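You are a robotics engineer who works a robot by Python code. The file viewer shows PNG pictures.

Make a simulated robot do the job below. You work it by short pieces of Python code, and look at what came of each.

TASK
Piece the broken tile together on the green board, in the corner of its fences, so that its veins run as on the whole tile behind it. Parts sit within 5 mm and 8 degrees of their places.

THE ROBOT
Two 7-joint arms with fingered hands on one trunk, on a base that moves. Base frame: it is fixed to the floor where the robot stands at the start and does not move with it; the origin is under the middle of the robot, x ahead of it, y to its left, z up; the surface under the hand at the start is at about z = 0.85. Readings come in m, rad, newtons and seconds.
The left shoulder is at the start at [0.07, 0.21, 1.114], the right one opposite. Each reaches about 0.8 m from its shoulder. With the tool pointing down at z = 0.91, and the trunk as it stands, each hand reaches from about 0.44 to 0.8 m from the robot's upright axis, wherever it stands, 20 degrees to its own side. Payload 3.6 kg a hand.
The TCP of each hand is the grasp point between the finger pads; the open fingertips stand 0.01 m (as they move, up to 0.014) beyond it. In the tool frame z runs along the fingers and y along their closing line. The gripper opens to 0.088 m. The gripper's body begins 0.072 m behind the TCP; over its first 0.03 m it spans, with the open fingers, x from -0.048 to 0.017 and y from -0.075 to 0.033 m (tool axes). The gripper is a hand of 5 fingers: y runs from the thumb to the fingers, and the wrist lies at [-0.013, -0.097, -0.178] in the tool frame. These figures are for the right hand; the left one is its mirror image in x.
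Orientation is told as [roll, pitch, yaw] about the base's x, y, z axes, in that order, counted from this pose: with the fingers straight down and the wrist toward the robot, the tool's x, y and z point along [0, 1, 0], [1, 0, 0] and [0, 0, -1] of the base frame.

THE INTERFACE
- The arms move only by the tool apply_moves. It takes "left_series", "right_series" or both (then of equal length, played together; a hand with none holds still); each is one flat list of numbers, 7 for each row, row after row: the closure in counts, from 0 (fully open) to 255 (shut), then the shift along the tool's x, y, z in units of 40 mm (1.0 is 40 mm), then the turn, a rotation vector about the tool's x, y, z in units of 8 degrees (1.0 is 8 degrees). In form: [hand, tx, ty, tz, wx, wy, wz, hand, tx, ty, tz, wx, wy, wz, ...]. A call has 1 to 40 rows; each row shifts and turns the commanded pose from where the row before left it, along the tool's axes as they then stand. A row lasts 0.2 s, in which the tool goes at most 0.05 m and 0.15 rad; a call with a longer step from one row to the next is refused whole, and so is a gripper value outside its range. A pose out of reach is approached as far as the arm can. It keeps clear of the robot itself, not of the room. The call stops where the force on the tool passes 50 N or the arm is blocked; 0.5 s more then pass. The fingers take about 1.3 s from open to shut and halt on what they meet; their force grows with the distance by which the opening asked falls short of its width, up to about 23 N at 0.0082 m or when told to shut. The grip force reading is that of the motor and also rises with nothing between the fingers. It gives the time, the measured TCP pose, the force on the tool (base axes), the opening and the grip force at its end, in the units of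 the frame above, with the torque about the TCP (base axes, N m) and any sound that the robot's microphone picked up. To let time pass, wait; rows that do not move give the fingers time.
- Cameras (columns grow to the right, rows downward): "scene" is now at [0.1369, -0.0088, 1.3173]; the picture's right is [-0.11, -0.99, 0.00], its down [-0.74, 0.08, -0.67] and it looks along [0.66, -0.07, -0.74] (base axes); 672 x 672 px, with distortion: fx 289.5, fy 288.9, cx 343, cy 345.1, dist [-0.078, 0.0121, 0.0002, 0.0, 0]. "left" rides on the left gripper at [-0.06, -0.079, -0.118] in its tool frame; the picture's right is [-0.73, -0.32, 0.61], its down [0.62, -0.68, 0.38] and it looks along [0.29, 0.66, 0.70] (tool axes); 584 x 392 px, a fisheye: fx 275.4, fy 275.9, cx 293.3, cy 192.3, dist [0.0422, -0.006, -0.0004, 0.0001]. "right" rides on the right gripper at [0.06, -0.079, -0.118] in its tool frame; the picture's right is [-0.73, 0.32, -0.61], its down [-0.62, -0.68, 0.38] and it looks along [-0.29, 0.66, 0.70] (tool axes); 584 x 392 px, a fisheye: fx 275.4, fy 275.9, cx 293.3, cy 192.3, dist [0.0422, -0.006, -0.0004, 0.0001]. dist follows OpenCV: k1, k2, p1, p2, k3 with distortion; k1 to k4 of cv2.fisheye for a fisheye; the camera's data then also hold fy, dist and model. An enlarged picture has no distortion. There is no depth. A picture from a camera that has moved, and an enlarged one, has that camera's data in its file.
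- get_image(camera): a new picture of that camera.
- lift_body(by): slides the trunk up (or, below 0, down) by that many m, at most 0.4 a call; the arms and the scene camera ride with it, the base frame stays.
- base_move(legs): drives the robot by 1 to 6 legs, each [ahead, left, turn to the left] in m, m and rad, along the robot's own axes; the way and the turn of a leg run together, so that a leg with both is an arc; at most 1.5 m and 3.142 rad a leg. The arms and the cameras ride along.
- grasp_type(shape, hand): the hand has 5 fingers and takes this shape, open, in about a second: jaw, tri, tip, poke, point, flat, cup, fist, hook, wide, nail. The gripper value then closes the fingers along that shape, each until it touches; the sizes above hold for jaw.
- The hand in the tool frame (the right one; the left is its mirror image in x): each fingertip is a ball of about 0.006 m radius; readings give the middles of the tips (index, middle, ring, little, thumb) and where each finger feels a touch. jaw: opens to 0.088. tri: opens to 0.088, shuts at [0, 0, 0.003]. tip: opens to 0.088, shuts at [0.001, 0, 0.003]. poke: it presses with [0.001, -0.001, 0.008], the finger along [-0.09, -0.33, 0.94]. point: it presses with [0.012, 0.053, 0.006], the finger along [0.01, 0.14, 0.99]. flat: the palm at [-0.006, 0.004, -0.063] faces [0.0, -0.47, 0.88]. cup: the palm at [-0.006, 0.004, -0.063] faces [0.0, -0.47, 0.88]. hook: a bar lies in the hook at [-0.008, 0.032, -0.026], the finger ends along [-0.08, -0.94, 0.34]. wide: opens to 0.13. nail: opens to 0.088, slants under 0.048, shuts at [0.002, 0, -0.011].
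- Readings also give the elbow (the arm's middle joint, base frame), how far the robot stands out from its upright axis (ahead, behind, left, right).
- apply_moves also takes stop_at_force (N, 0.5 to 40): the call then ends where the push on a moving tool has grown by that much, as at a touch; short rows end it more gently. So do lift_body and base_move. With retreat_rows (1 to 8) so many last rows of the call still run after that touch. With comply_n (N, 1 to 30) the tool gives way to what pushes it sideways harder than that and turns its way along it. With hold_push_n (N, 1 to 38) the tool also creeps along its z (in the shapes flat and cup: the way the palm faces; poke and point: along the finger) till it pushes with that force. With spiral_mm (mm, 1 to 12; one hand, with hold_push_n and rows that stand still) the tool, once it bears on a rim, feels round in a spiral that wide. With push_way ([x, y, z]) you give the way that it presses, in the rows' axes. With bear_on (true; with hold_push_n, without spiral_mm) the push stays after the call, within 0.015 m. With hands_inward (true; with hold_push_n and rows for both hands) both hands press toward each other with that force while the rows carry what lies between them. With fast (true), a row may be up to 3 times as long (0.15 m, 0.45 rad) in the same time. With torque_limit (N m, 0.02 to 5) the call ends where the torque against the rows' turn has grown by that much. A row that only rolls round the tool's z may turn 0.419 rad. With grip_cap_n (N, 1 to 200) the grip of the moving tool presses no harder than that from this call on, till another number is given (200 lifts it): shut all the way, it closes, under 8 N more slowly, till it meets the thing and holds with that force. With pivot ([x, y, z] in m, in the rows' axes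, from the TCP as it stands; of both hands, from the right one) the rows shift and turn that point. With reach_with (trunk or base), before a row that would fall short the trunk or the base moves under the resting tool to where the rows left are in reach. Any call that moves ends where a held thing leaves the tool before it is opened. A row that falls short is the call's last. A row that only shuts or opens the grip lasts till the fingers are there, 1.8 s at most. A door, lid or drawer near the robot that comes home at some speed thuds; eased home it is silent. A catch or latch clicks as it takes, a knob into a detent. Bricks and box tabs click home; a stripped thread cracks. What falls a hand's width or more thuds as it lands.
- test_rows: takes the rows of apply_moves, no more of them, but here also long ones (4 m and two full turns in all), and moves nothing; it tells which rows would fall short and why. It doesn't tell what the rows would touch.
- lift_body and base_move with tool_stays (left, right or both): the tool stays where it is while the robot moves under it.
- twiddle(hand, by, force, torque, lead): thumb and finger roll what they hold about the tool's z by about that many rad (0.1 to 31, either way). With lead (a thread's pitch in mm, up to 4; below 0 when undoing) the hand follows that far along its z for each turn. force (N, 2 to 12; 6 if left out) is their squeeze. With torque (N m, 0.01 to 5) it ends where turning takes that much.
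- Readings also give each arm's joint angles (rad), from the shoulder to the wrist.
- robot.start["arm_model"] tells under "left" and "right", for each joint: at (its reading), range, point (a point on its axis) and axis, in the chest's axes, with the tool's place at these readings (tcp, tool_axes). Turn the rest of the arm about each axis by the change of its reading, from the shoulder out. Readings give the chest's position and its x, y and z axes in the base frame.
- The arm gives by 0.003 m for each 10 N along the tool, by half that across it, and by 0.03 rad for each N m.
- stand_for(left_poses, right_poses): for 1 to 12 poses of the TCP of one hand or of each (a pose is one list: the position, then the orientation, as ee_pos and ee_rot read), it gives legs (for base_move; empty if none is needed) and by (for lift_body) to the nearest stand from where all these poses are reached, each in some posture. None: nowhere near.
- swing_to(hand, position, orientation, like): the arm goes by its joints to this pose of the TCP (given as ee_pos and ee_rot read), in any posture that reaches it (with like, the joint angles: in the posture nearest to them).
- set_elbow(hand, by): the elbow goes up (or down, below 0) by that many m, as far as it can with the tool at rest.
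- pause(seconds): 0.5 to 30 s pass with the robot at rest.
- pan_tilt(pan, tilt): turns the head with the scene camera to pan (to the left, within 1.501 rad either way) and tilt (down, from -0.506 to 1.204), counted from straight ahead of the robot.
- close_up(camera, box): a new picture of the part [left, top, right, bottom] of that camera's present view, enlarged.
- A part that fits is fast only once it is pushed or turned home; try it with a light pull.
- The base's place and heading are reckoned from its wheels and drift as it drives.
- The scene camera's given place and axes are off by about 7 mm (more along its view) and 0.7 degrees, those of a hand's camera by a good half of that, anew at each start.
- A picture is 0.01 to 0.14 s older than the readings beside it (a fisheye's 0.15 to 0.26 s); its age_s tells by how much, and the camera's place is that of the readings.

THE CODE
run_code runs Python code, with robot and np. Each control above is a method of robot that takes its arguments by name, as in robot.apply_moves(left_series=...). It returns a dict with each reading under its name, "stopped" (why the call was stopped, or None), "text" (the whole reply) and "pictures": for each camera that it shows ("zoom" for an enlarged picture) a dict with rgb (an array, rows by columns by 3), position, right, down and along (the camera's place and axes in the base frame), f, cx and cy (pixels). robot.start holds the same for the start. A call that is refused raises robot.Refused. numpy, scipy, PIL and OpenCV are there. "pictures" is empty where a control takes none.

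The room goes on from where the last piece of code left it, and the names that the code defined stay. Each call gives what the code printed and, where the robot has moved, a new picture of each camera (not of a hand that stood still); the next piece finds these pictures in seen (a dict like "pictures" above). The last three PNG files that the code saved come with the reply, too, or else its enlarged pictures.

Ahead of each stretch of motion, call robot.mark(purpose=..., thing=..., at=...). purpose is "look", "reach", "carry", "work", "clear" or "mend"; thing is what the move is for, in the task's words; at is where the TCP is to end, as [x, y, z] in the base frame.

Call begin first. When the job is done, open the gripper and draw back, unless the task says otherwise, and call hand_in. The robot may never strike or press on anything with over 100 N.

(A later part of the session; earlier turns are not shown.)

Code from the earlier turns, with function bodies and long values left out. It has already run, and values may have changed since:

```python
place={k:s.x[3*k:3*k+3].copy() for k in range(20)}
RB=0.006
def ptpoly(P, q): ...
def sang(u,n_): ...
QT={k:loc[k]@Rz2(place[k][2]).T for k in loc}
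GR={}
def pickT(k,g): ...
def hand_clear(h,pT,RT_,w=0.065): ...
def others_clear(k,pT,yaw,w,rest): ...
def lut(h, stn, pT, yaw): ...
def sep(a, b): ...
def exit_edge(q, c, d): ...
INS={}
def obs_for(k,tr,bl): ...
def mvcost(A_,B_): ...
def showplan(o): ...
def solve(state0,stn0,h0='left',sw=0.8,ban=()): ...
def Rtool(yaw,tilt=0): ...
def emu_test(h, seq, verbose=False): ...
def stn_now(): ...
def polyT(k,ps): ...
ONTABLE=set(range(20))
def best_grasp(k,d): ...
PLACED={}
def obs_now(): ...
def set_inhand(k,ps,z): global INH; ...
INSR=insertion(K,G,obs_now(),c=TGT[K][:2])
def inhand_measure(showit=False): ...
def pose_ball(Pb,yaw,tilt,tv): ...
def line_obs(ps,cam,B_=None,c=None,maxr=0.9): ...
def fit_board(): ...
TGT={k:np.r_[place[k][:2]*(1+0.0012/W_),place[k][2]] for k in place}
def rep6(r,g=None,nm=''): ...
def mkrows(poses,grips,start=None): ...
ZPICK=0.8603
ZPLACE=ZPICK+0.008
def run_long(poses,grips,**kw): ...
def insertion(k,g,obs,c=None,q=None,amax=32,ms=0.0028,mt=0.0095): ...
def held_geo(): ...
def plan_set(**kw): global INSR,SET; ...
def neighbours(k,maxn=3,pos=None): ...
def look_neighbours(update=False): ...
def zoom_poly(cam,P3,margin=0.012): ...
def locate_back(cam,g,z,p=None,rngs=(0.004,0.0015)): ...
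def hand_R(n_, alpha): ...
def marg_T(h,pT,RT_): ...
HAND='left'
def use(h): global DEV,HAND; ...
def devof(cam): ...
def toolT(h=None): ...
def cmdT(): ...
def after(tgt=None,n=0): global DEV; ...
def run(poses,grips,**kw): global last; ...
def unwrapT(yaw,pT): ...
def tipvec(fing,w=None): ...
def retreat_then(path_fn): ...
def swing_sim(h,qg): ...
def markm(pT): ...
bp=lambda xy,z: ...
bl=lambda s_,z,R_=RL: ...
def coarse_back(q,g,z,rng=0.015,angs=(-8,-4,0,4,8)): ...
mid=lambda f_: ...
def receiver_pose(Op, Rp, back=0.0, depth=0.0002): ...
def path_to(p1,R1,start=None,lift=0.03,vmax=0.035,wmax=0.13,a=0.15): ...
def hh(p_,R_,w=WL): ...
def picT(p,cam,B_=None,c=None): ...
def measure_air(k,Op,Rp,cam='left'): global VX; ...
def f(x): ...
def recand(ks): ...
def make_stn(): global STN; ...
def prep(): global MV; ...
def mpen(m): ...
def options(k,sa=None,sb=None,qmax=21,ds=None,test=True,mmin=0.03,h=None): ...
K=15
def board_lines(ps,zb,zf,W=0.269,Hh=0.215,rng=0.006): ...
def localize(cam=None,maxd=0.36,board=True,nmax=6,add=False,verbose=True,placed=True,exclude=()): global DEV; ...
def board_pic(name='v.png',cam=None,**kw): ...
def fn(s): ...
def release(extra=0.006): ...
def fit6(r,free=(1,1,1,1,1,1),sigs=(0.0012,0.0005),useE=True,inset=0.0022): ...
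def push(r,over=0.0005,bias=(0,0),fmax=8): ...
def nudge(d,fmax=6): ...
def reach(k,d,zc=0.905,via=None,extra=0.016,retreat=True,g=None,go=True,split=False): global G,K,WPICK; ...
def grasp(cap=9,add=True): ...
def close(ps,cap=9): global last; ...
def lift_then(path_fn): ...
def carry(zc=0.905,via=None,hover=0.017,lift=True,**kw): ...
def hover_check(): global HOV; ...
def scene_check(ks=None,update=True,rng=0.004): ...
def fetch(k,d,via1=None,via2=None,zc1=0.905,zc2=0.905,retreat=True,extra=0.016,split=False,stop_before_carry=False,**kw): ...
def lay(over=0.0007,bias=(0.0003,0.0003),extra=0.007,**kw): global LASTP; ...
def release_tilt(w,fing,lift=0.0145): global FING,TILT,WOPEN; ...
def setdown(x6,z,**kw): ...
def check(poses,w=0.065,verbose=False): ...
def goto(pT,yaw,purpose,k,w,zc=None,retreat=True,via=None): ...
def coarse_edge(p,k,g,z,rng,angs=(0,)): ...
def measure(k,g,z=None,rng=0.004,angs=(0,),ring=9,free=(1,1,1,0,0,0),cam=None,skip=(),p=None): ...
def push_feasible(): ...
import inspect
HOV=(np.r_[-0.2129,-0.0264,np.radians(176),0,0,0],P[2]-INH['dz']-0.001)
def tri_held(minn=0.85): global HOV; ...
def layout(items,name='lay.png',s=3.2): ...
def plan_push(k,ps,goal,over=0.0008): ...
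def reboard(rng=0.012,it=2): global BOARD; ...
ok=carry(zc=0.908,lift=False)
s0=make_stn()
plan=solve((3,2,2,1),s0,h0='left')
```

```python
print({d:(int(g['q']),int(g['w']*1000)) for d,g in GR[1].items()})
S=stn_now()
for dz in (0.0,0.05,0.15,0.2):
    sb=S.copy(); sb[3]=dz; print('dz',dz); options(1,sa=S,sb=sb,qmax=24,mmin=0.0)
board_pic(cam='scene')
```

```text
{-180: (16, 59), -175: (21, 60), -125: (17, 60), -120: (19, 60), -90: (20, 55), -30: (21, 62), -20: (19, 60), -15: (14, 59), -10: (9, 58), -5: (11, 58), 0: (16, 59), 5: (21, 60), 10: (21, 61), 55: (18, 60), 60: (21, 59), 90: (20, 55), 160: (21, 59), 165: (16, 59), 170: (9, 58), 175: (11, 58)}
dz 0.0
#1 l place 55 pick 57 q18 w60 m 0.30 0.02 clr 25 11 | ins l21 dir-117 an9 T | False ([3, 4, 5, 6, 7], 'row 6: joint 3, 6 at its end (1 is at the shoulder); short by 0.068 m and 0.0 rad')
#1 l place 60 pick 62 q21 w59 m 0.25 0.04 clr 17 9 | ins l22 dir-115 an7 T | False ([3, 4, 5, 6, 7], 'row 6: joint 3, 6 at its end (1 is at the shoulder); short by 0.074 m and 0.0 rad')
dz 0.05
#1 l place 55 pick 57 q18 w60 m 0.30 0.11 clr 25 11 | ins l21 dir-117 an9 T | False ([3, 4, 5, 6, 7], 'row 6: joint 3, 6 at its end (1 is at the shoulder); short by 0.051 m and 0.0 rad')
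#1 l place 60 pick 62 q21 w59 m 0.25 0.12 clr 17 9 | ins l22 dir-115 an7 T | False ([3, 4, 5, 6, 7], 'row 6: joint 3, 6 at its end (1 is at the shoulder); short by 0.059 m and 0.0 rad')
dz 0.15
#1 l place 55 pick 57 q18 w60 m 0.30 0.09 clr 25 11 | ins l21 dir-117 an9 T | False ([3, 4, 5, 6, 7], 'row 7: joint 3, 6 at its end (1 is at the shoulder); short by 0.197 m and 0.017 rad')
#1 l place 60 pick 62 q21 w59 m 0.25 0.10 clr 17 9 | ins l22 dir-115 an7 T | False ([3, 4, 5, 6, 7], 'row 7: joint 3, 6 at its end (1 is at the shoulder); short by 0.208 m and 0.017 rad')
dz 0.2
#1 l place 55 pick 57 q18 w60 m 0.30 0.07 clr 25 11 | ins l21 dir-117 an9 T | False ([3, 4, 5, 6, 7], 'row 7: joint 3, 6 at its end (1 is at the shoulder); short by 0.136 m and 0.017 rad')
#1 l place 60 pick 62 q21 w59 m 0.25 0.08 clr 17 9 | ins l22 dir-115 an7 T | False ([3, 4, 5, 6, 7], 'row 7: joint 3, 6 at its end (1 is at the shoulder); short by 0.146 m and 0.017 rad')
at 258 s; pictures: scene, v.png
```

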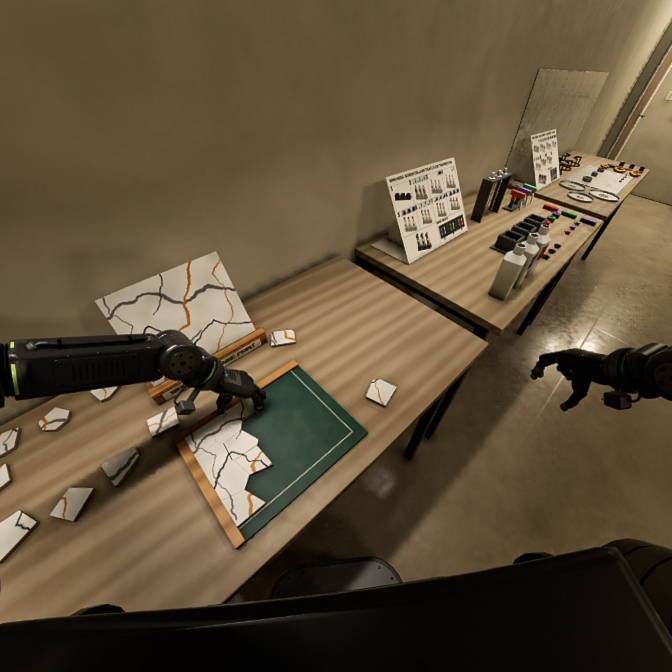

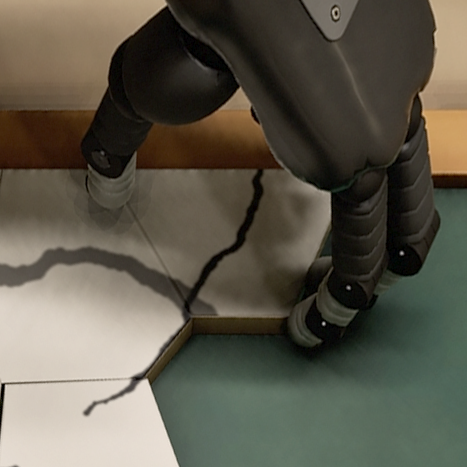

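```python
def insertion(k,g,obs,c=None,q=None,amax=32,ms=0.0028,mt=0.0095,cmax=80,arange=(-210,-59),lmax=0.045):
    c=place[k][:2] if c is None else c; q=QT[k]+c if q is None else q
    obs=[o for o in obs if sep(o,q)<0.05]; best=None
    tips=g['tips']+c+np.array([g['u'],g['u'],-g['u']])*0.003
    s0=[min(sep(o,q),0) for o in obs]
    def free(a):
        d=np.array([np.cos(a),np.sin(a)]); return all(sep(o,q+l*d)>s_-0.0003 for o,s_ in zip(obs,s0) for l in (0.005,0.015))
    for a in np.radians(np.arange(*arange,2.5)):
        d=np.array([np.cos(a),np.sin(a)]); cu_=d@g['u']
        if abs(cu_)<np.cos(np.radians(cmax)) or not free(a): continue
        i,P,nn,em=exit_edge(q,c,d); an=abs(sang(d,nn)); fing=cu_>0
        if an>amax or em<(0.0075 if fing else 0.0035): continue
        for l in np.arange(0.010,lmax,0.001):
            if all(sep(o,q+l*d)>ms and ptpoly(tips+l*d,o)[0].min()>mt for o in obs): break
        else: continue
        t_=np.array([-nn[1],nn[0]]); pp=P+nn*RB+(np.array([[.007],[-.007]])*t_ if fing else 0)
        if any(ptpoly(pp,o)[0].min()<0.0085 for o in obs): continue
        shift=np.linalg.norm(np.atleast_2d(pp).mean(0)-(tips[:2].mean(0) if fing else tips[2]))
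        cost=l*1000+max(an-12,0)*0.5+shift*200+(0 if fing else 2)+0.1*max(abs(sang(nn,g['u']*(1 if fing else -1)))-45,0)
        if best is None or cost<best['cost']: best=dict(cost=cost,d=d,l=l,an=an,fing=fing,edge=i,shift=shift,nn=nn,P=P)
    return best
def options(k,sa=None,sb=None,qmax=21,ds=None,test=True,mmin=0.03,h=None,obs=None,quiet=False,**kw):
    h=h or HAND; sa=stn_now() if sa is None else np.array(sa,float); sb=sa if sb is None else np.array(sb,float); obs=obs_now() if obs is None else obs; o=[]
    for d in (GR[k] if ds is None else ds):
        if d in GR[k] and GR[k][d]['q']>qmax: continue
        g=GR[k].get(d) or best_grasp(k,d); p,y=pickT(k,g)
        cl=lambda s_:np.array([[*s_[:3],np.clip(s_[3],0,.2)]])
        m=(lut(h,cl(sa),p,y)[0],lut(h,cl(sb),TGT[k][:2]+g['c'],g['phi'])[0])
        if min(m)<mmin: continue
        g=best_grasp(k,d); p,y=pickT(k,g); ins=insertion(k,g,obs,c=TGT[k][:2],**kw)
        if not ins: continue
        c1=hand_clear(h,np.r_[p,ZPICK],Rtool(y),g['w']+.012); c2=others_clear(k,p,y,g['w']+.014,ONTABLE)
        if c1<0: continue
        q=TGT[k][:2]+g['c']; s_=q+ins['d']*ins['l']; tl=np.radians(11)*(1 if ins['fing'] else -1); ph=g['phi']
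        py=ph+(np.arctan2(ins['nn'][1],ins['nn'][0])-ph+np.pi)%(2*np.pi)-np.pi if ins['fing'] else ph
        e_=ins['P']+ins['nn']*RB-np.array([np.cos(py),np.sin(py)])*(g['w']/2+.01)*(1 if ins['fing'] else -1)
        seq=[(sa,np.r_[p,ZPICK+.04],y,0),(sa,np.r_[p,ZPICK],y,0),(sa,np.r_[p,ZPICK+.04],y,0),(sb,np.r_[s_,ZPLACE+.03],ph,0),(sb,np.r_[s_,ZPLACE],ph,0),(sb,np.r_[s_,ZPLACE+.006],ph,tl),(sb,np.r_[e_+ins['d']*ins['l'],ZPLACE+.006],py,tl),(sb,np.r_[e_,ZPLACE+.006],py,tl),(sb,np.r_[e_+ins['d']*.008,ZPLACE+.035],py,0)]
        ok=emu_test(h,seq) if test else (None,''); o.append((d,ok[0],g,ins))
        if ok[0] or not quiet: print('#%d %s place %d pick %d q%d w%d m %.2f %.2f clr %d %d | ins l%d dir%d an%d %s sh%d yaw%d |'%(k,h[0],d,(np.degrees(y)+180)%360-180,g['q'],g['w']*1000,*m,c1*1000,c2*1000,ins['l']*1000,np.degrees(np.arctan2(ins['d'][1],ins['d'][0])),ins['an'],'F' if ins['fing'] else 'T',ins['shift']*1000,np.degrees(py)),ok[0],'' if ok[0] else str(ok[1])[:90])
    return o
S=stn_now(); St=lambda dz:np.r_[S[:3],dz]
for d in (-10,-5,170,175,-125,-90):
    g=GR[1][d]; p,y=pickT(1,g); print(d,int(np.degrees(y)),[round(float(lut('left',St(z)[None],p,y)[0]),2) for z in (0,.1,.2)],[round(float(lut('left',St(z)[None],TGT[1][:2]+g['c'],g['phi'])[0]),2) for z in (0,.1,.2)])
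for dz in (0.1,0.2):
    print('dz',dz); options(1,sa=S,sb=St(dz),qmax=17,mmin=-1)
board_pic(cam='scene')
```

```text
-10 -7 [0.47, 0.38, -0.06] [-0.16, -0.1, -0.1]
-5 -2 [0.47, 0.4, 0.04] [-0.13, -0.08, -0.09]
170 172 [-0.5, -0.5, -0.5] [0.31, 0.38, 0.43]
175 177 [-0.5, -0.5, -0.5] [0.32, 0.4, 0.45]
-125 -122 [-0.5, -0.5, -0.5] [0.05, 0.15, 0.38]
-90 -87 [-0.5, -0.5, -0.5] [-0.16, -0.03, 0.22]
dz 0.1
#1 l place -15 pick -12 q14 w59 m 0.36 -0.11 clr 13 9 | ins l37 dir-137 an29 T sh39 yaw-14 | False ([3, 4, 5, 6, 7, 8], 'row 6: joint 4 at its end (1 is at the shoulder); short by 0.026 m a
#1 l place -10 pick -7 q9 w58 m 0.39 -0.10 clr 13 9 | ins l37 dir-137 an29 T sh36 yaw-10 | False ([3, 4, 5, 6, 7, 8], 'row 6: joint 4 at its end (1 is at the shoulder); short by 0.027 m a
#1 l place -5 pick -2 q11 w58 m 0.41 -0.08 clr 13 10 | ins l37 dir-137 an29 T sh33 yaw-5 | False ([3, 4, 5, 6, 7, 8], 'row 6: joint 4, 6 at its end (1 is at the shoulder); short by 0.022 
#1 l place 0 pick 2 q16 w59 m 0.42 -0.05 clr 12 10 | ins l36 dir-137 an29 T sh30 yaw0 | False ([3, 4, 5, 6, 7, 8], 'row 6: joint 3, 4, 6 at its end (1 is at the shoulder); short by 0.0
dz 0.2
#1 l place -15 pick -12 q14 w59 m 0.36 -0.12 clr 13 9 | ins l37 dir-137 an29 T sh39 yaw-14 | False ([3, 4, 5, 6, 7, 8], 'row 7: joint 3, 6 at its end (1 is at the shoulder); short by 0.163 
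#1 l place -10 pick -7 q9 w58 m 0.39 -0.10 clr 13 9 | ins l37 dir-137 an29 T sh36 yaw-10 | False ([3, 4, 5, 6, 7, 8], 'row 7: joint 3, 6 at its end (1 is at the shoulder); short by 0.181 
#1 l place -5 pick -2 q11 w58 m 0.41 -0.09 clr 13 10 | ins l37 dir-137 an29 T sh33 yaw-5 | False ([3, 4, 5, 6, 7, 8], 'row 7: joint 3, 6 at its end (1 is at the shoulder); short by 0.195 
#1 l place 0 pick 2 q16 w59 m 0.42 -0.08 clr 12 10 | ins l36 dir-137 an29 T sh30 yaw0 | False ([3, 4, 5, 6, 7, 8], 'row 7: joint 3, 6 at its end (1 is at the shoulder); short by 0.195
at 258 s; pictures: scene, v.png
```

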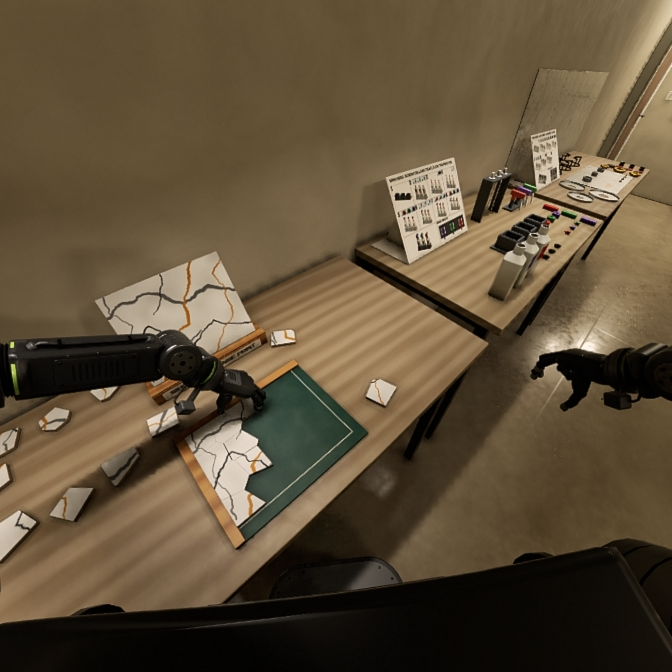

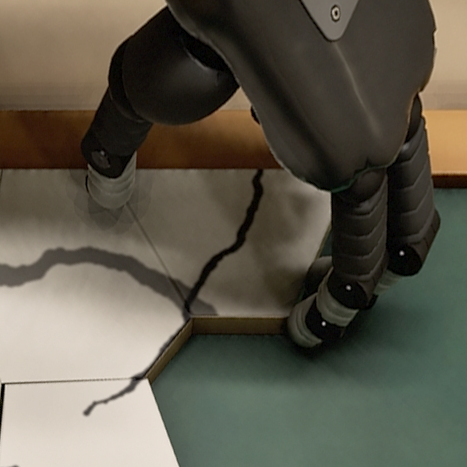

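```python
import time; t0=time.time()
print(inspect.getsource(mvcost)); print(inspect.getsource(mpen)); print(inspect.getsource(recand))
keys=[x for x in INS if x[0] in ONTABLE]; print(len(keys))
INS_old=dict(INS)
for (k,tr,bl_,d) in keys:
    if INS[k,tr,bl_,d] is None and GR[k][d]['q']<=15: INS[k,tr,bl_,d]=insertion(k,GR[k][d],obs_for(k,tr,bl_))
print(time.time()-t0)
plan=solve((3,2,2,1),s0,h0='left',ban={(1,'left',55),(1,'left',60)}); showplan(plan)
board_pic(cam='scene')
```

```text
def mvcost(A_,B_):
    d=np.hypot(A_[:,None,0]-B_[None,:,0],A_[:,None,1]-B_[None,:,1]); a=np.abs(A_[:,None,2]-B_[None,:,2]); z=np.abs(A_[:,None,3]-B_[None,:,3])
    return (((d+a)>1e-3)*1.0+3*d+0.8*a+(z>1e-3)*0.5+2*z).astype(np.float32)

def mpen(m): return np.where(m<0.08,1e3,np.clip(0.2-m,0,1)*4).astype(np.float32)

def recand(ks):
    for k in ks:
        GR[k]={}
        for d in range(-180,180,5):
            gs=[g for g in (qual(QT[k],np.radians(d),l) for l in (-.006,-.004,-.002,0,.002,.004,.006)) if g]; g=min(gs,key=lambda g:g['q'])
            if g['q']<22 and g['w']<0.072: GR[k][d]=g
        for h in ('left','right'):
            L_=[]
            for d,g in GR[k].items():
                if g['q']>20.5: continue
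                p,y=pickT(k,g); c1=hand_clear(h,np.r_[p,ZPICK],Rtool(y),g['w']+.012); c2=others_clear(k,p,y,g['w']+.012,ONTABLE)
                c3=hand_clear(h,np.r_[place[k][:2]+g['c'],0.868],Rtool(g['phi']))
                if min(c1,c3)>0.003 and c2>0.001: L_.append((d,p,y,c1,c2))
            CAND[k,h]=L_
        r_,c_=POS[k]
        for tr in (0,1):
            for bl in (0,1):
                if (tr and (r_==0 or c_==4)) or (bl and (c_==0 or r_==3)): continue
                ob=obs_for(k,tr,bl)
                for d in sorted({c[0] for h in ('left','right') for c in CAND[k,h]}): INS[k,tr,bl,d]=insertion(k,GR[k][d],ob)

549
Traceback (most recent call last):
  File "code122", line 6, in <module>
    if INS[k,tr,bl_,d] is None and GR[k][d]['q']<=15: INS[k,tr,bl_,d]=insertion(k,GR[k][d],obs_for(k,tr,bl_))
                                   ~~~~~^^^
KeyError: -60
at 258 s; pictures: none, as the robot has not moved
```

```python
t0=time.time()
for (k,tr,bl_,d) in keys:
    if INS[k,tr,bl_,d] is None and d in GR[k] and GR[k][d]['q']<=15: INS[k,tr,bl_,d]=insertion(k,GR[k][d],obs_for(k,tr,bl_))
print(time.time()-t0)
plan=solve((3,2,2,1),s0,h0='left',ban={(1,'left',55),(1,'left',60)}); showplan(plan)
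board_pic(cam='scene')
```

```text
4.464226007461548
cost 14.23726
4 left place 10 pick 5 q10 (-0.501 0.02 -36 0.1)  m 0.45 0.15
2 left place -175 pick 23 q5 (-0.501 0.02 -36 0.1)  m 0.47 0.30
16 left place 85 pick -42 q11 (-0.501 0.02 -36 0.1)  m 0.33 0.09
1 left place -5 pick -3 q11 (-0.501 0.02 -36 0.1) -> (-0.525 0.06 -22 0.1) m 0.40 0.14
12 left place -180 pick -33 q1 (-0.525 0.06 -22 0.1)  m 0.18 0.31
8 left place 0 pick -141 q3 (-0.525 0.06 -22 0.1)  m 0.13 0.19
9 left place -175 pick 15 q19 (-0.525 0.06 -22 0.1) -> (-0.501 0.02 -36 0.1) m 0.20 0.28
7 left place -95 pick 14 q11 (-0.501 0.02 -36 0.1)  m 0.22 0.39
10 left place 0 pick -98 q3 (-0.501 0.02 -36 0.1)  m 0.64 0.18
19 left place -90 pick -75 q1 (-0.501 0.02 -36 0.1)  m 0.47 0.26
3 left place -95 pick -63 q9 (-0.501 0.02 -36 0.1)  m 0.23 0.53
0 left place 0 pick 49 q1 (-0.501 0.02 -36 0.1)  m 0.23 0.13
at 258 s; pictures: v.png
```

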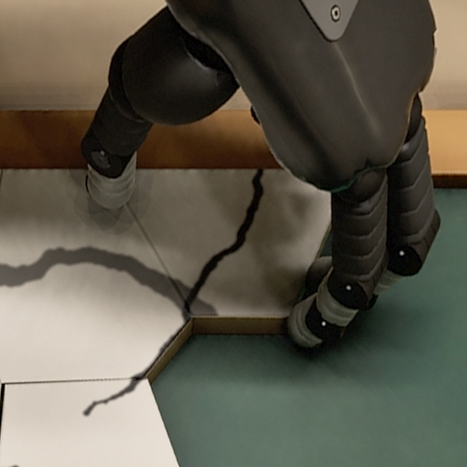

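```python
print('2 first'); o2=options(2,qmax=12,quiet=True); o4=options(4,qmax=15,obs=obs_now()+[polyT(2,TGT[2])],quiet=True)
print('4 first'); o4b=options(4,qmax=15,quiet=True); o2b=options(2,qmax=12,obs=obs_now()+[polyT(4,TGT[4])],quiet=True)
f=lambda o,d:[x[3] for x in o if x[0]==d][0]
layout([(2,-175,f(o2,-175))],'a.png'); layout([(4,10,f(o4,10)),],'b.png')
```

```text
2 first
#2 l place -180 pick 17 q5 w57 m 0.50 0.27 clr 25 44 | ins l25 dir-107 an11 F sh43 yaw-96 | True 
#2 l place -175 pick 22 q5 w57 m 0.46 0.30 clr 26 40 | ins l28 dir-107 an11 F sh41 yaw-96 | True 
#2 l place -170 pick 27 q10 w58 m 0.42 0.33 clr 27 37 | ins l34 dir-152 an21 F sh8 yaw-174 | True 
#2 l place 175 pick 12 q10 w58 m 0.55 0.23 clr 25 47 | ins l22 dir-107 an11 F sh46 yaw263 | True 
#4 l place 10 pick 5 q10 w59 m 0.44 0.15 clr 99 11 | ins l23 dir-137 an22 T sh17 yaw10 | True 
#4 l place 15 pick 10 q14 w59 m 0.41 0.14 clr 98 14 | ins l23 dir-137 an22 T sh14 yaw14 | True 
4 first
#4 l place 10 pick 5 q10 w59 m 0.44 0.15 clr 99 11 | ins l17 dir-170 an10 T sh3 yaw10 | True 
#4 l place 15 pick 10 q14 w59 m 0.41 0.14 clr 98 14 | ins l18 dir-162 an2 T sh3 yaw14 | True 
#2 l place -180 pick 17 q5 w57 m 0.50 0.27 clr 25 44 | ins l34 dir-152 an21 F sh15 yaw-174 | True 
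#2 l place -175 pick 22 q5 w57 m 0.46 0.30 clr 26 40 | ins l34 dir-152 an21 F sh12 yaw-174 | True 
#2 l place -170 pick 27 q10 w58 m 0.42 0.33 clr 27 37 | ins l34 dir-152 an21 F sh8 yaw-174 | True
at 258 s; pictures: scene, a.png, b.png
```

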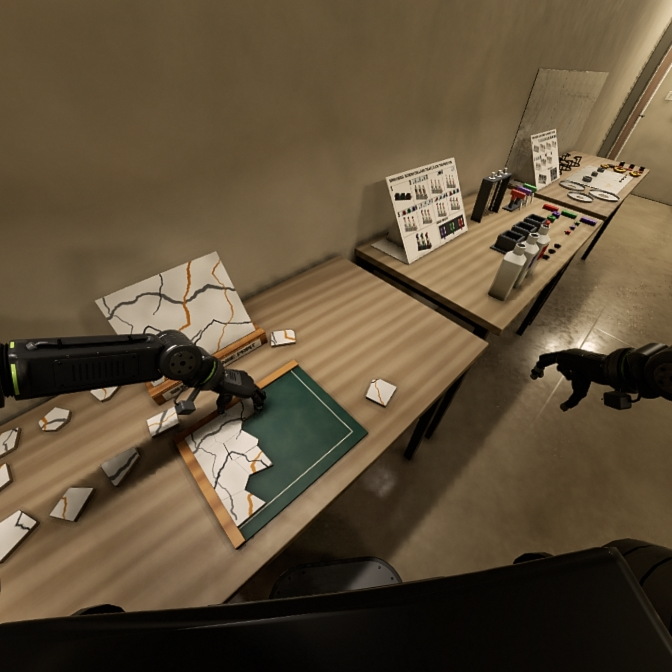

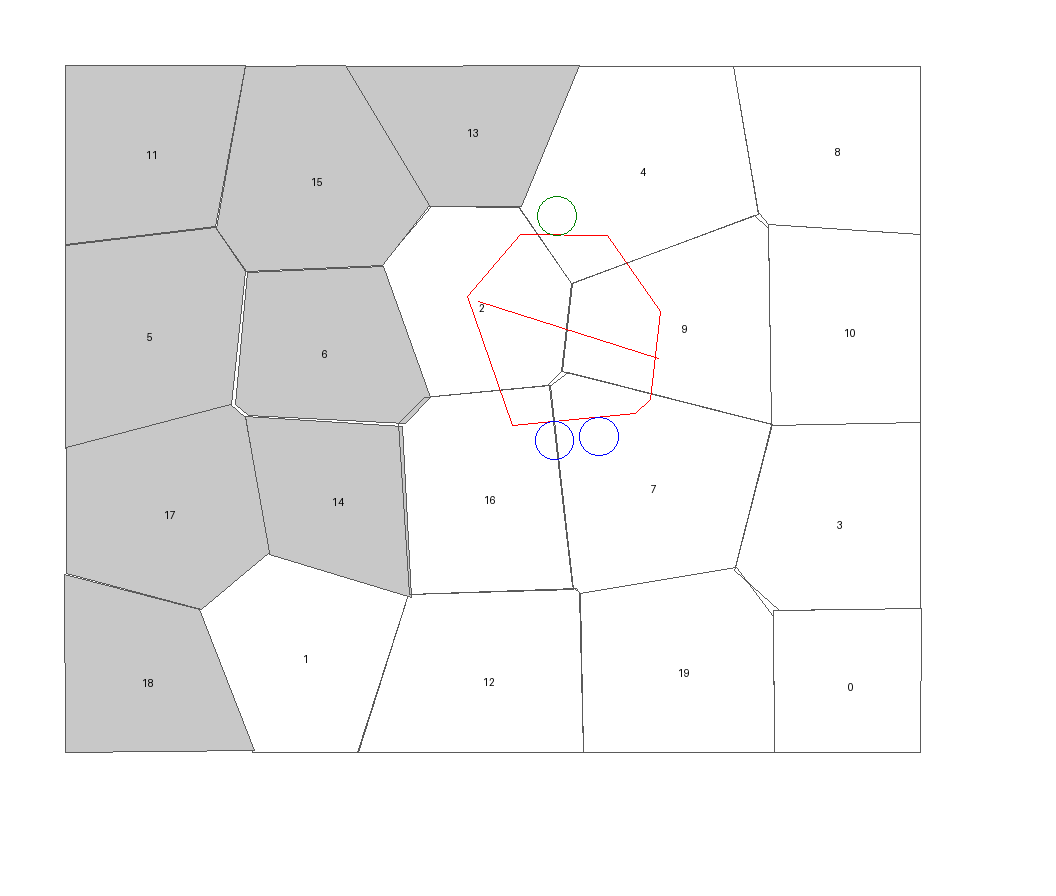

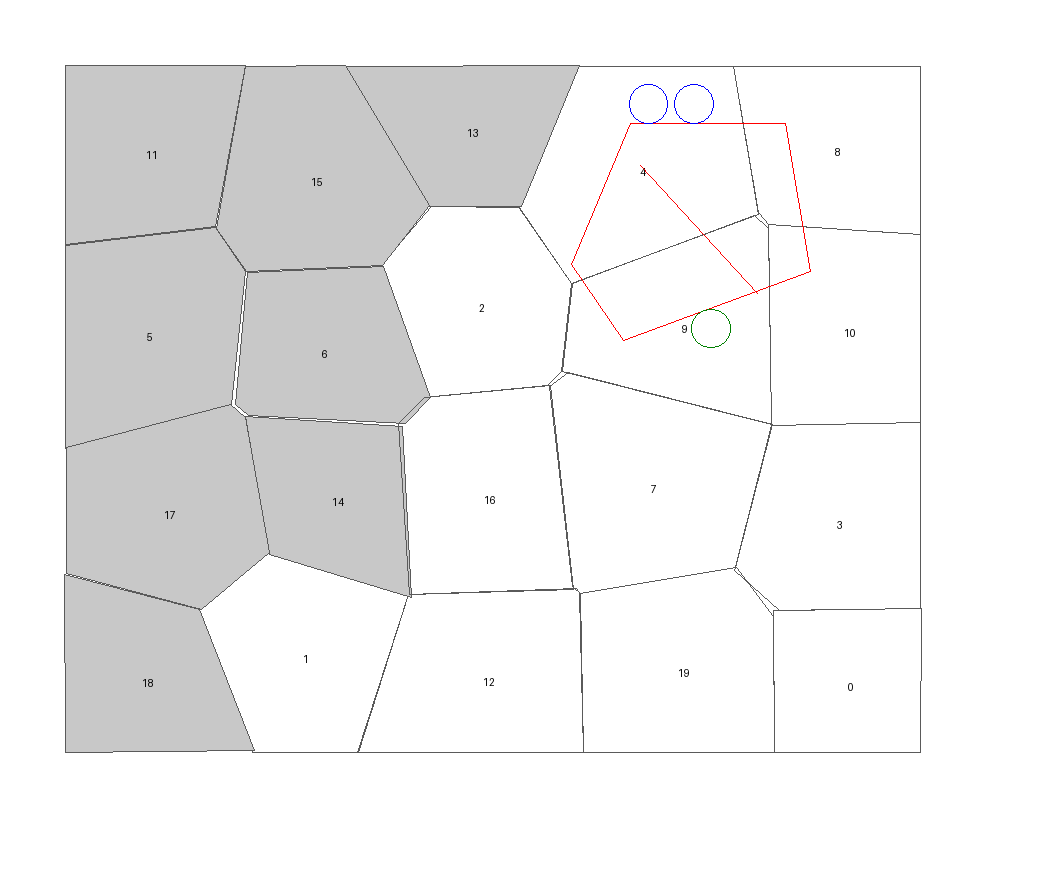

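```python
LASTP=13
def fetch(k,d,via1=None,via2=None,zc1=0.905,zc2=0.905,retreat=True,extra=0.016,split=False,stop_before_carry=False,**kw):
    if not reach(k,d,zc1,via1,retreat=retreat,extra=extra,split=split): return False
    if not grasp(): return False
    ks=list(dict.fromkeys([LASTP]+neighbours(k))); o=scene_check(ks)
    if stop_before_carry: return True
    if not carry(zc2,via2,**kw): return False
    ok=hover_check(); tri_held(); set_inhand(K,HOV[0][:3],HOV[1]); plan_set(**kw); okp=push_feasible(); board_pic(polys=obs_now()); return ok and okp
print(fetch(2,-175,via1=(0.06,0.12),via2=(0.03,0.10)))
```

```text
grasp w 57.9 l 0 an [ 1.  1. -5.] pick yaw 23
check n=26 clear 26 mm reach ok
t 263.9 n26 | err mm [ 0.   1.3 -0.5] mrad [ 1  6 -3] | F [0.7, 0.2, -0.1] gap 0.0748 grip 0.1 touch []
loc 3 4 dev [ 0.4 -1.3 -1.2] rms 0.44 z 0.8785
target #2 [251.7 216.3] 15.5 ncc 1.00 dz 0.0 edges [3, 4, 5, 6] diff mm/deg -0.0 0.3 0.2
correction mm [-0.6  0.4] deg 0.3
t 265.6 n7 | err mm [-2.4 -0.8  0.6] mrad [ 7 -6  3] | F [0.1, 0.1, 2.2] gap 0.0748 grip 0.0 touch [1, 4]
t 267.9 n0 |  | F [-0.9, 0.1, 4.0] gap 0.0525 grip 8.6 touch [0, 1, 4]
w 0.0579 [[-0.0069, 0.0264, 0.0036], [0.0068, 0.0268, 0.0036], [-0.0013, -0.0339, 0.005]]
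loc 3 4 dev [-0.2 -0.6  0.3] rms 0.41 z 0.8600
gripped #2 [249.9 217.3] 16.4 ncc 0.98 dz -0.5 edges [] diff mm/deg -1.8 0.9 0.9
tilt [-5.5 -0.6] inh [1.2 2. ] dz 1.7
scene: 13:(0.2 -0.3 -0.1) 6:(-0.1 -1.8 0.6) 15:(0.4 -0.1 0.2) | not seen: []
set-down 35 mm towards -152 deg, 22 off normal, fingers pushes
t 274.5 n31 | err mm [0.8 0.8 1.2] mrad [-2 -5 -1] | F [-0.1, 0.9, -1.0] gap 0.0514 grip 8.9 touch [0, 1, 4]
loc p15 p13 p6 p5 top wr wb dev [ 2.1 -1.4 -0. ] rms 0.49 z 0.8859
held #2 [-103.2 -141.4] -184.3 ncc 0.99 dz -0.1 edges [4, 5, 6] diff mm/deg 1.3 1.5 -2.1
tilt [0.7 0.5]
triangulated [-102.8 -142. ] dz 1.8 res 1.2 vs hover [ 0.4 -0.6] th [-0.4 -1.1]
set-down 35 mm towards -152 deg, 22 off normal, fingers pushes
push yaw -174 (from -173)
check n=5 clear 142 mm reach ok
True
at 275 s; pictures: scene, left, v.png
```

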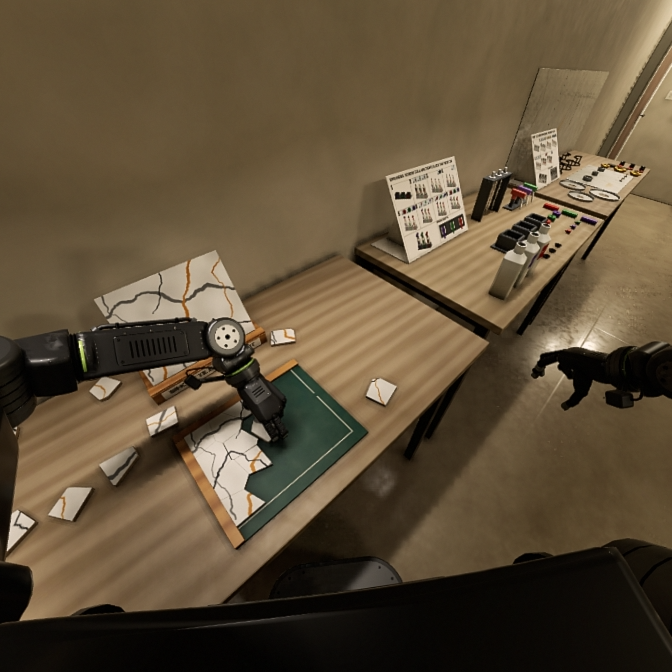

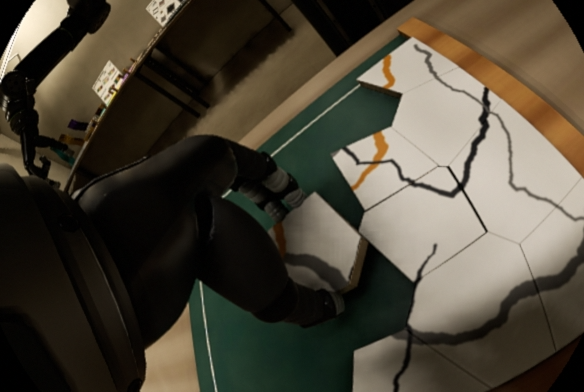

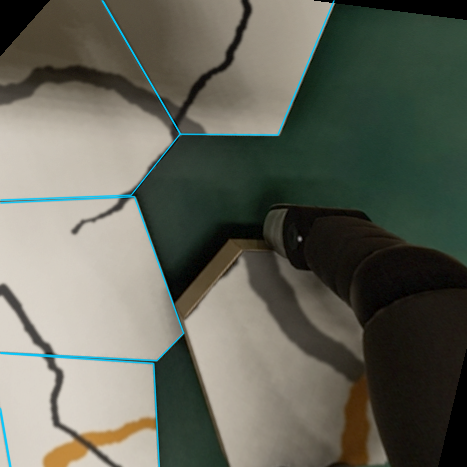

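```python
kw=dict(arange=(-117.5,-100))
plan_set(**kw); print(INSR); okp=push_feasible()
if okp: print(lay(over=0.0009,bias=(0.0008,0.0003),**kw))
```

```text
set-down 31 mm towards -108 deg, 11 off normal, fingers pushes
{'cost': np.float64(42.56084534140542), 'd': array([-0.3007058 , -0.95371695]), 'l': np.float64(0.030999999999999986), 'an': np.float64(11.09785658204345), 'fing': np.True_, 'edge': np.int64(1), 'shift': np.float64(0.042066578509494995), 'nn': array([-0.11150611, -0.99376375]), 'P': array([-0.08295404, -0.15709775])}
push yaw -96 (from -173)
check n=5 clear 131 mm reach ok
set-down 31 mm towards -108 deg, 11 off normal, fingers pushes
correction [ 19.2 -17.2] z 0.8685
t 277.7 n9 STOP stopped in row 9 (left hand): the force on the tool changed by as much| err mm [-1.9 -2.3  1.5] mrad [  1   0 -16] | F [0.3, 0.2, -0.2] gap 0.0513 grip 8.7 touch [0, 1, 4]
loc p15 p13 p6 p5 wr wb dev [-0.   1.6 -1.2] rms 0.18 z 0.8679
t 280.0 n5 | err mm [-2.3  0.5 -1.1] mrad [-4  2  5] | F [0.2, 0.8, 0.2] gap 0.0647 grip 0.1 touch []
loc p15 p6 p5 p14 wr wb dev [ 0.1  1.  -1.2] rms 0.31 z 0.8765
released #2 [ -83.4 -160.7] 177.4 ncc 1.00 dz 0.0 edges [3, 4, 5, 6] diff mm/deg 0.2 -1.6 -0.0
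dz 0.0  ball z 8.6  other tip clear 18.3
push 33.0 mm, 11 deg off normal, corner 13.4 mm, gap -26.4, side shift 32.8, yaw change 77.0
t 285.1 n24 | err mm [-0.7  0.  -0.8] mrad [ 1 -2 -7] | F [-0.8, -0.9, 0.8] gap 0.0656 grip 0.2 touch [0, 1]
loc p14 p17 p6 p5 wr wb dev [-0.4 -0.4  0.8] rms 0.77 z 0.8751
pushed #2 [ -75.  -130.8] 177.4 ncc 0.98 dz 0.0 edges [2, 6] diff mm/deg -0.8 -1.2 0.0
tip gap [-0.9 -0.5] ball z [6.2 6.9]
neighbours vs record: 6:(0.1 1.1 -0.3) 15:(-0.5 -0.3 0.1)
True
at 285 s; pictures: scene, left, v.png
```

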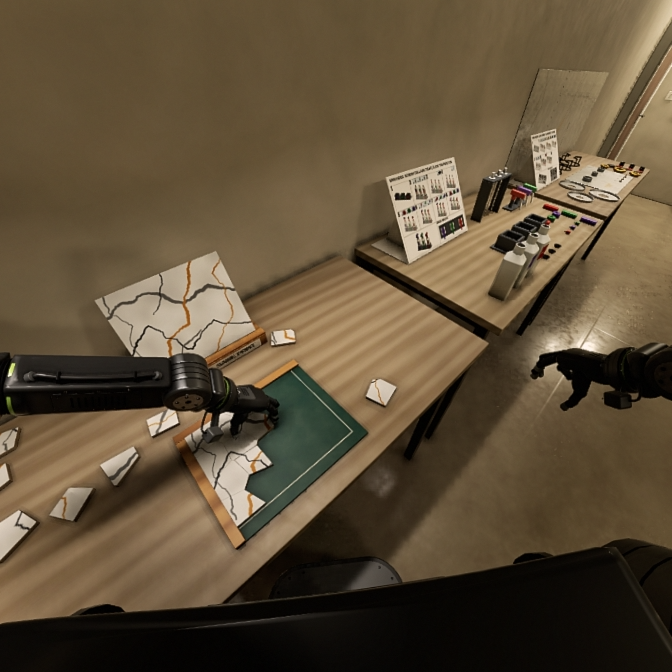

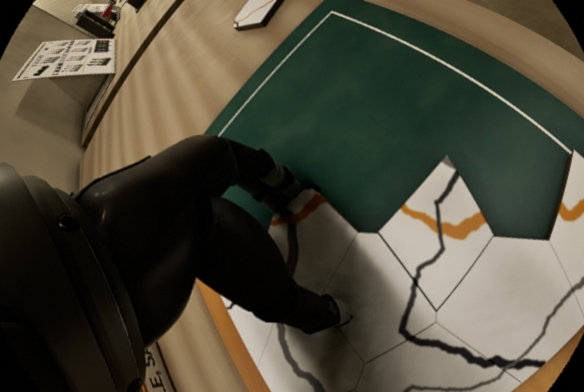

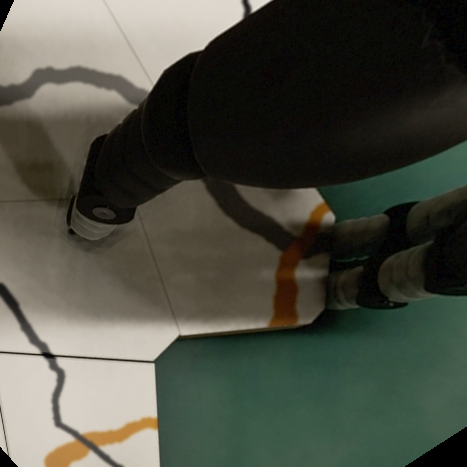

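```python
localize(exclude=(2,6)); look_neighbours(update=True); r=measure(2,TGT[2],ring=0); rep6(r,TGT[2],'2'); PLACED[2]=r['pose'].copy()
LASTP=2
print(fetch(4,10,via1=(0.03,0.12),via2=(0.03,0.12)))
```

```text
loc p14 p17 p5 p15 wr wb dev [-0.4 -0.2  0.6] rms 0.37 z 0.8753
neighbours vs record: 6:(0.2 1.3 -0.4) 15:(-0.3 -0.0 0.2)
2 #2 [ -74.9 -130.6] 177.4 ncc 0.98 dz 0.0 edges [6] diff mm/deg -0.6 -1.1 0.0
grasp w 59.2 l 0 an [-10. -10.  10.] pick yaw 5
t 290.8 n22 | err mm [-5.5  1.8 -0. ] mrad [ 0 -6  3] | F [0.2, -0.5, 0.0] gap 0.0724 grip 0.3 touch []
loc 4 1 dev [-1.8 -1.  -0.2] rms 0.27 z 0.8796
target #4 [175.1 348.7] 15.5 ncc 1.00 dz 0.0 edges [1, 2, 3, 4] diff mm/deg -0.1 0.0 -0.0
correction mm [ 4.4 -2.5] deg -0.2
t 293.4 n7 STOP stopped in row 7 (left hand): the force on the tool changed by as much| err mm [-0.   1.   0.7] mrad [1 1 3] | F [-0.1, 0.5, 1.6] gap 0.0739 grip 0.0 touch [1]
t 295.7 n0 |  | F [-0.2, 0.6, 4.4] gap 0.0533 grip 8.7 touch [0, 1, 4]
w 0.0592 [[-0.0074, 0.0283, 0.0027], [0.0085, 0.0331, 0.0068], [-0.0004, -0.03, 0.0036]]
loc 1 dev [ 0.7 -1.6 -0.4] rms 0.17 z 0.8602
gripped #4 [175.9 349.8] 15.0 ncc 1.00 dz 0.2 edges [1, 2, 3, 4] diff mm/deg 0.7 1.1 -0.5
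tilt [-0.4 -0.2] inh [-1.2  1.4] dz 1.2
scene: 2:(0.2 -1.0 0.1) 13:(0.2 -0.4 -0.0) | not seen: []
set-down 27 mm towards -135 deg, 25 off normal, thumb pushes
t 301.7 n23 | err mm [1.1 1.1 0.3] mrad [ 6  2 -4] | F [-0.4, 0.7, -1.0] gap 0.0530 grip 9.6 touch [0, 1, 4]
loc 16 p2 p6 top wr dev [ 0.8 -0.6  0.6] rms 0.26 z 0.8845
held #4 [ -49.3 -198.7] 20.4 ncc 1.00 dz -0.1 edges [1, 2, 3, 4] diff mm/deg -0.2 0.2 0.1
tilt [-0.8 -0.5]
no view from scene 0.55
set-down 27 mm towards -135 deg, 25 off normal, thumb pushes
push yaw 11 (from 11)
check n=5 clear 96 mm reach ok
True
at 302 s; pictures: scene, left, v.png
```

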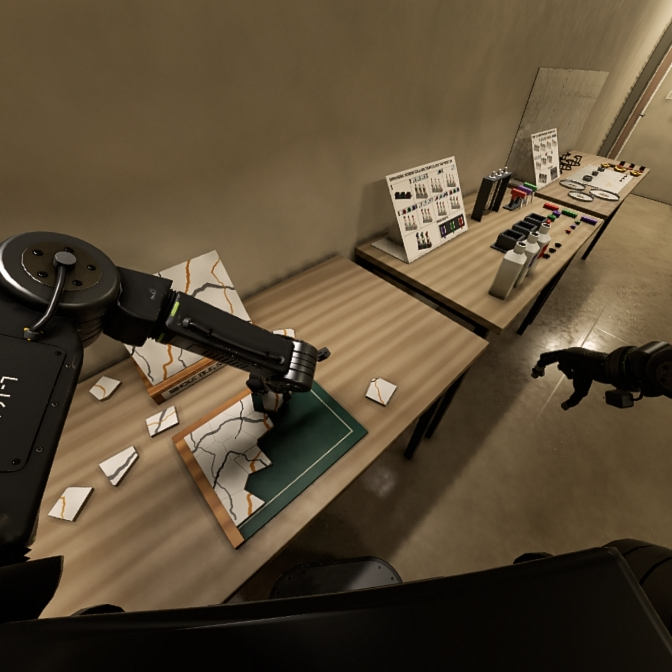

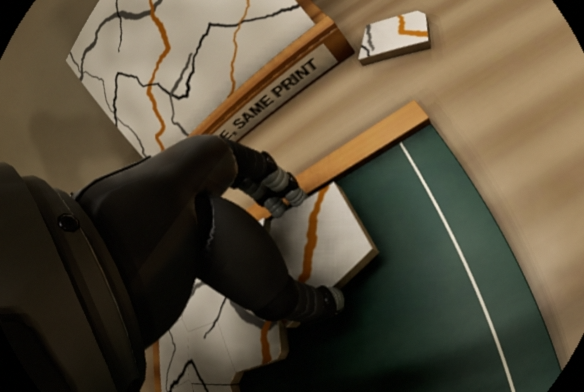

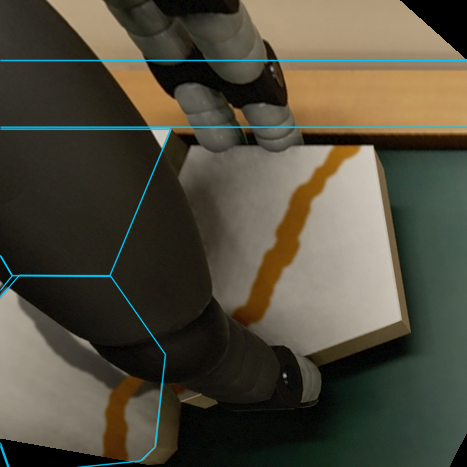

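```python
print(lay(over=0.0008,bias=(0.0002,0.0008)))
```

```text
set-down 27 mm towards -135 deg, 25 off normal, thumb pushes
correction [-1.7 -0.5] z 0.8680
t 303.9 n9 | err mm [-1.6  1.3  1.7] mrad [-2 -1 -1] | F [1.3, 0.6, 1.3] gap 0.0532 grip 8.6 touch [0, 1, 4]
loc 16 p6 top wr dev [-0.3 -0.9 -0. ] rms 0.18 z 0.8683
t 306.1 n5 | err mm [-1.  -0.9 -0. ] mrad [-3  1 -2] | F [0.2, 0.1, 0.2] gap 0.0666 grip 0.1 touch []
loc p2 p6 top wr dev [0.1 0.7 1.7] rms 0.85 z 0.8749
released #4 [ -52.  -197.7] 20.4 ncc 1.00 dz 0.0 edges [1, 2, 3, 4] diff mm/deg -1.1 1.5 -0.0
dz 1.3  ball z 8.5  other tip clear 14.8
push 27.4 mm, -22 deg off normal, corner 18.5 mm, gap 5.6, side shift 16.5, yaw change 0.0
t 309.2 n13 | err mm [-0.9 -0.7  0.9] mrad [0 0 1] | F [-1.5, -0.5, -0.2] gap 0.0663 grip 0.1 touch [4]
loc 16 p2 p13 top wr dev [ 0.5 -0.6  0.9] rms 0.18 z 0.8751
pushed #4 [ -31.4 -180.7] 20.5 ncc 0.99 dz 0.0 edges [1, 2, 3] diff mm/deg 0.4 -0.6 0.0
tip gap [-0.] ball z [7.6]
neighbours vs record: 13:(0.2 -0.0 0.2) 2:(-0.1 0.0 -0.1)
True
at 309 s; pictures: scene, left, v.png
```

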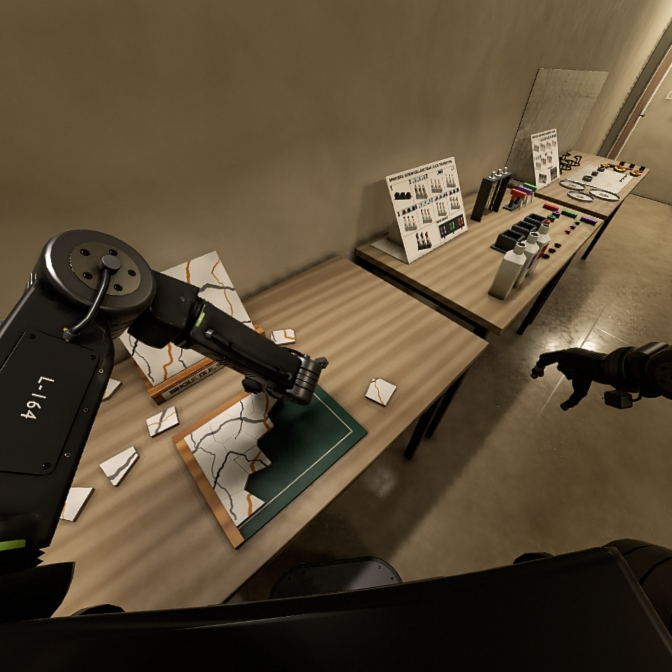

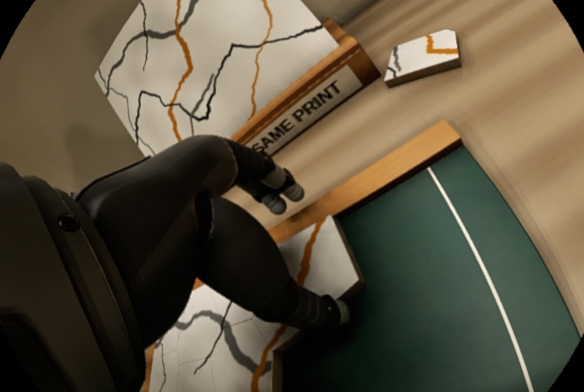

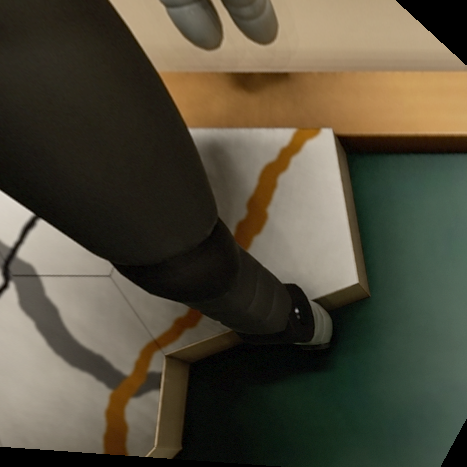

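```python
def ob(*ks): return obs_now()+[polyT(j,TGT[j]) for j in ks if j not in PLACED]
options(8,qmax=12); options(9,qmax=21); options(16,qmax=12); options(10,qmax=10,obs=ob(8,9)); options(7,qmax=14,obs=ob(9,16)); options(3,qmax=12,obs=ob(9,16,10,7))
for k in (8,9,16,10,7,3): print(k,{d:(int(g['q']),int(g['w']*1000)) for d,g in GR[k].items() if g['q']<13})
board_pic(cam='scene')
```

```text
#9 l place -180 pick 9 q20 w50 m 0.08 0.23 clr 109 57 | ins l19 dir-175 an19 F sh2 yaw-194 | True 
#9 l place -175 pick 14 q19 w50 m 0.03 0.28 clr 112 54 | ins l19 dir-175 an19 F sh4 yaw-194 | True 
#16 l place 85 pick -41 q11 w50 m 0.34 0.08 clr 10 248 | ins l19 dir-95 an11 T sh3 yaw85 | False ([3, 4, 5, 6, 7, 8], 'row 5: joint 3, 7 at its end (1 is at the shoulder); short by 0.049 
#16 l place 90 pick -36 q6 w49 m 0.34 0.09 clr 7 245 | ins l19 dir-92 an8 T sh2 yaw90 | False ([3, 4, 5, 6, 7, 8], 'row 5: joint 3, 7 at its end (1 is at the shoulder); short by 0.055 
#16 l place 95 pick -31 q1 w49 m 0.33 0.09 clr 5 243 | ins l19 dir-92 an8 T sh4 yaw95 | False ([3, 4, 5, 6, 7, 8], 'row 5: joint 3, 7 at its end (1 is at the shoulder); short by 0.061 
#16 l place 100 pick -26 q6 w49 m 0.32 0.09 clr 4 240 | ins l19 dir-92 an8 T sh6 yaw100 | False ([3, 4, 5, 6, 7, 8], 'row 5: joint 3, 7 at its end (1 is at the shoulder); short by 0.067 
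#16 l place 105 pick -21 q11 w50 m 0.30 0.10 clr 3 238 | ins l19 dir-92 an8 T sh9 yaw105 | False ([3, 4, 5, 6, 7, 8], 'row 5: joint 3, 7 at its end (1 is at the shoulder); short by 0.074 
#10 l place -5 pick -102 q6 w60 m 0.57 0.19 clr 9 30 | ins l19 dir-170 an8 T sh9 yaw-5 | True 
#10 l place 0 pick -97 q3 w60 m 0.63 0.18 clr 8 28 | ins l19 dir-170 an8 T sh6 yaw0 | True 
#10 l place 5 pick -92 q8 w61 m 0.66 0.17 clr 7 25 | ins l19 dir-170 an8 T sh3 yaw5 | True 
#7 l place -95 pick 13 q11 w61 m 0.21 0.38 clr 229 50 | ins l21 dir-112 an8 F sh11 yaw-104 | True 
#3 l place -100 pick -68 q9 w53 m 0.15 0.55 clr 20 147 | ins l18 dir-100 an9 F sh3 yaw-90 | True 
#3 l place -95 pick -63 q9 w53 m 0.24 0.52 clr 21 149 | ins l18 dir-100 an9 F sh3 yaw-90 | True 
8 {-180: (3, 50), -175: (8, 51), -90: (9, 54), -85: (4, 54), -80: (9, 54), -10: (9, 51), -5: (4, 50), 0: (3, 50), 5: (8, 51), 90: (9, 54), 95: (4, 54), 100: (9, 54), 170: (9, 51), 175: (4, 50)}
9 {-100: (10, 63), -95: (5, 63), -90: (6, 63), -85: (11, 63), 80: (12, 63), 85: (5, 63), 90: (6, 63), 95: (11, 63)}
16 {-180: (5, 62), -175: (3, 62), -170: (8, 62), -95: (11, 50), -90: (6, 49), -85: (1, 49), -80: (6, 49), -75: (11, 50), -5: (10, 63), 0: (5, 62), 5: (3, 62), 10: (8, 62), 85: (11, 50), 90: (6, 49), 95: (1, 49), 100: (6, 49), 105: (11, 50), 175: (10, 63)}
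10 {-180: (3, 60), -175: (8, 61), -100: (10, 48), -95: (5, 47), -90: (0, 47), -85: (4, 47), -80: (9, 48), -10: (11, 61), -5: (6, 60), 0: (3, 60), 5: (8, 61), 80: (10, 48), 85: (5, 47), 90: (0, 47), 95: (4, 47), 100: (9, 48), 170: (11, 61), 175: (6, 60)}
7 {-95: (11, 61), 85: (11, 61)}
3 {-180: (1, 58), -175: (4, 58), -170: (9, 58), -100: (9, 53), -95: (9, 53), -10: (11, 59), -5: (6, 58), 0: (1, 58), 5: (4, 58), 10: (9, 58), 80: (9, 53), 85: (9, 53), 170: (11, 59), 175: (6, 58)}
at 309 s; pictures: scene, v.png
```

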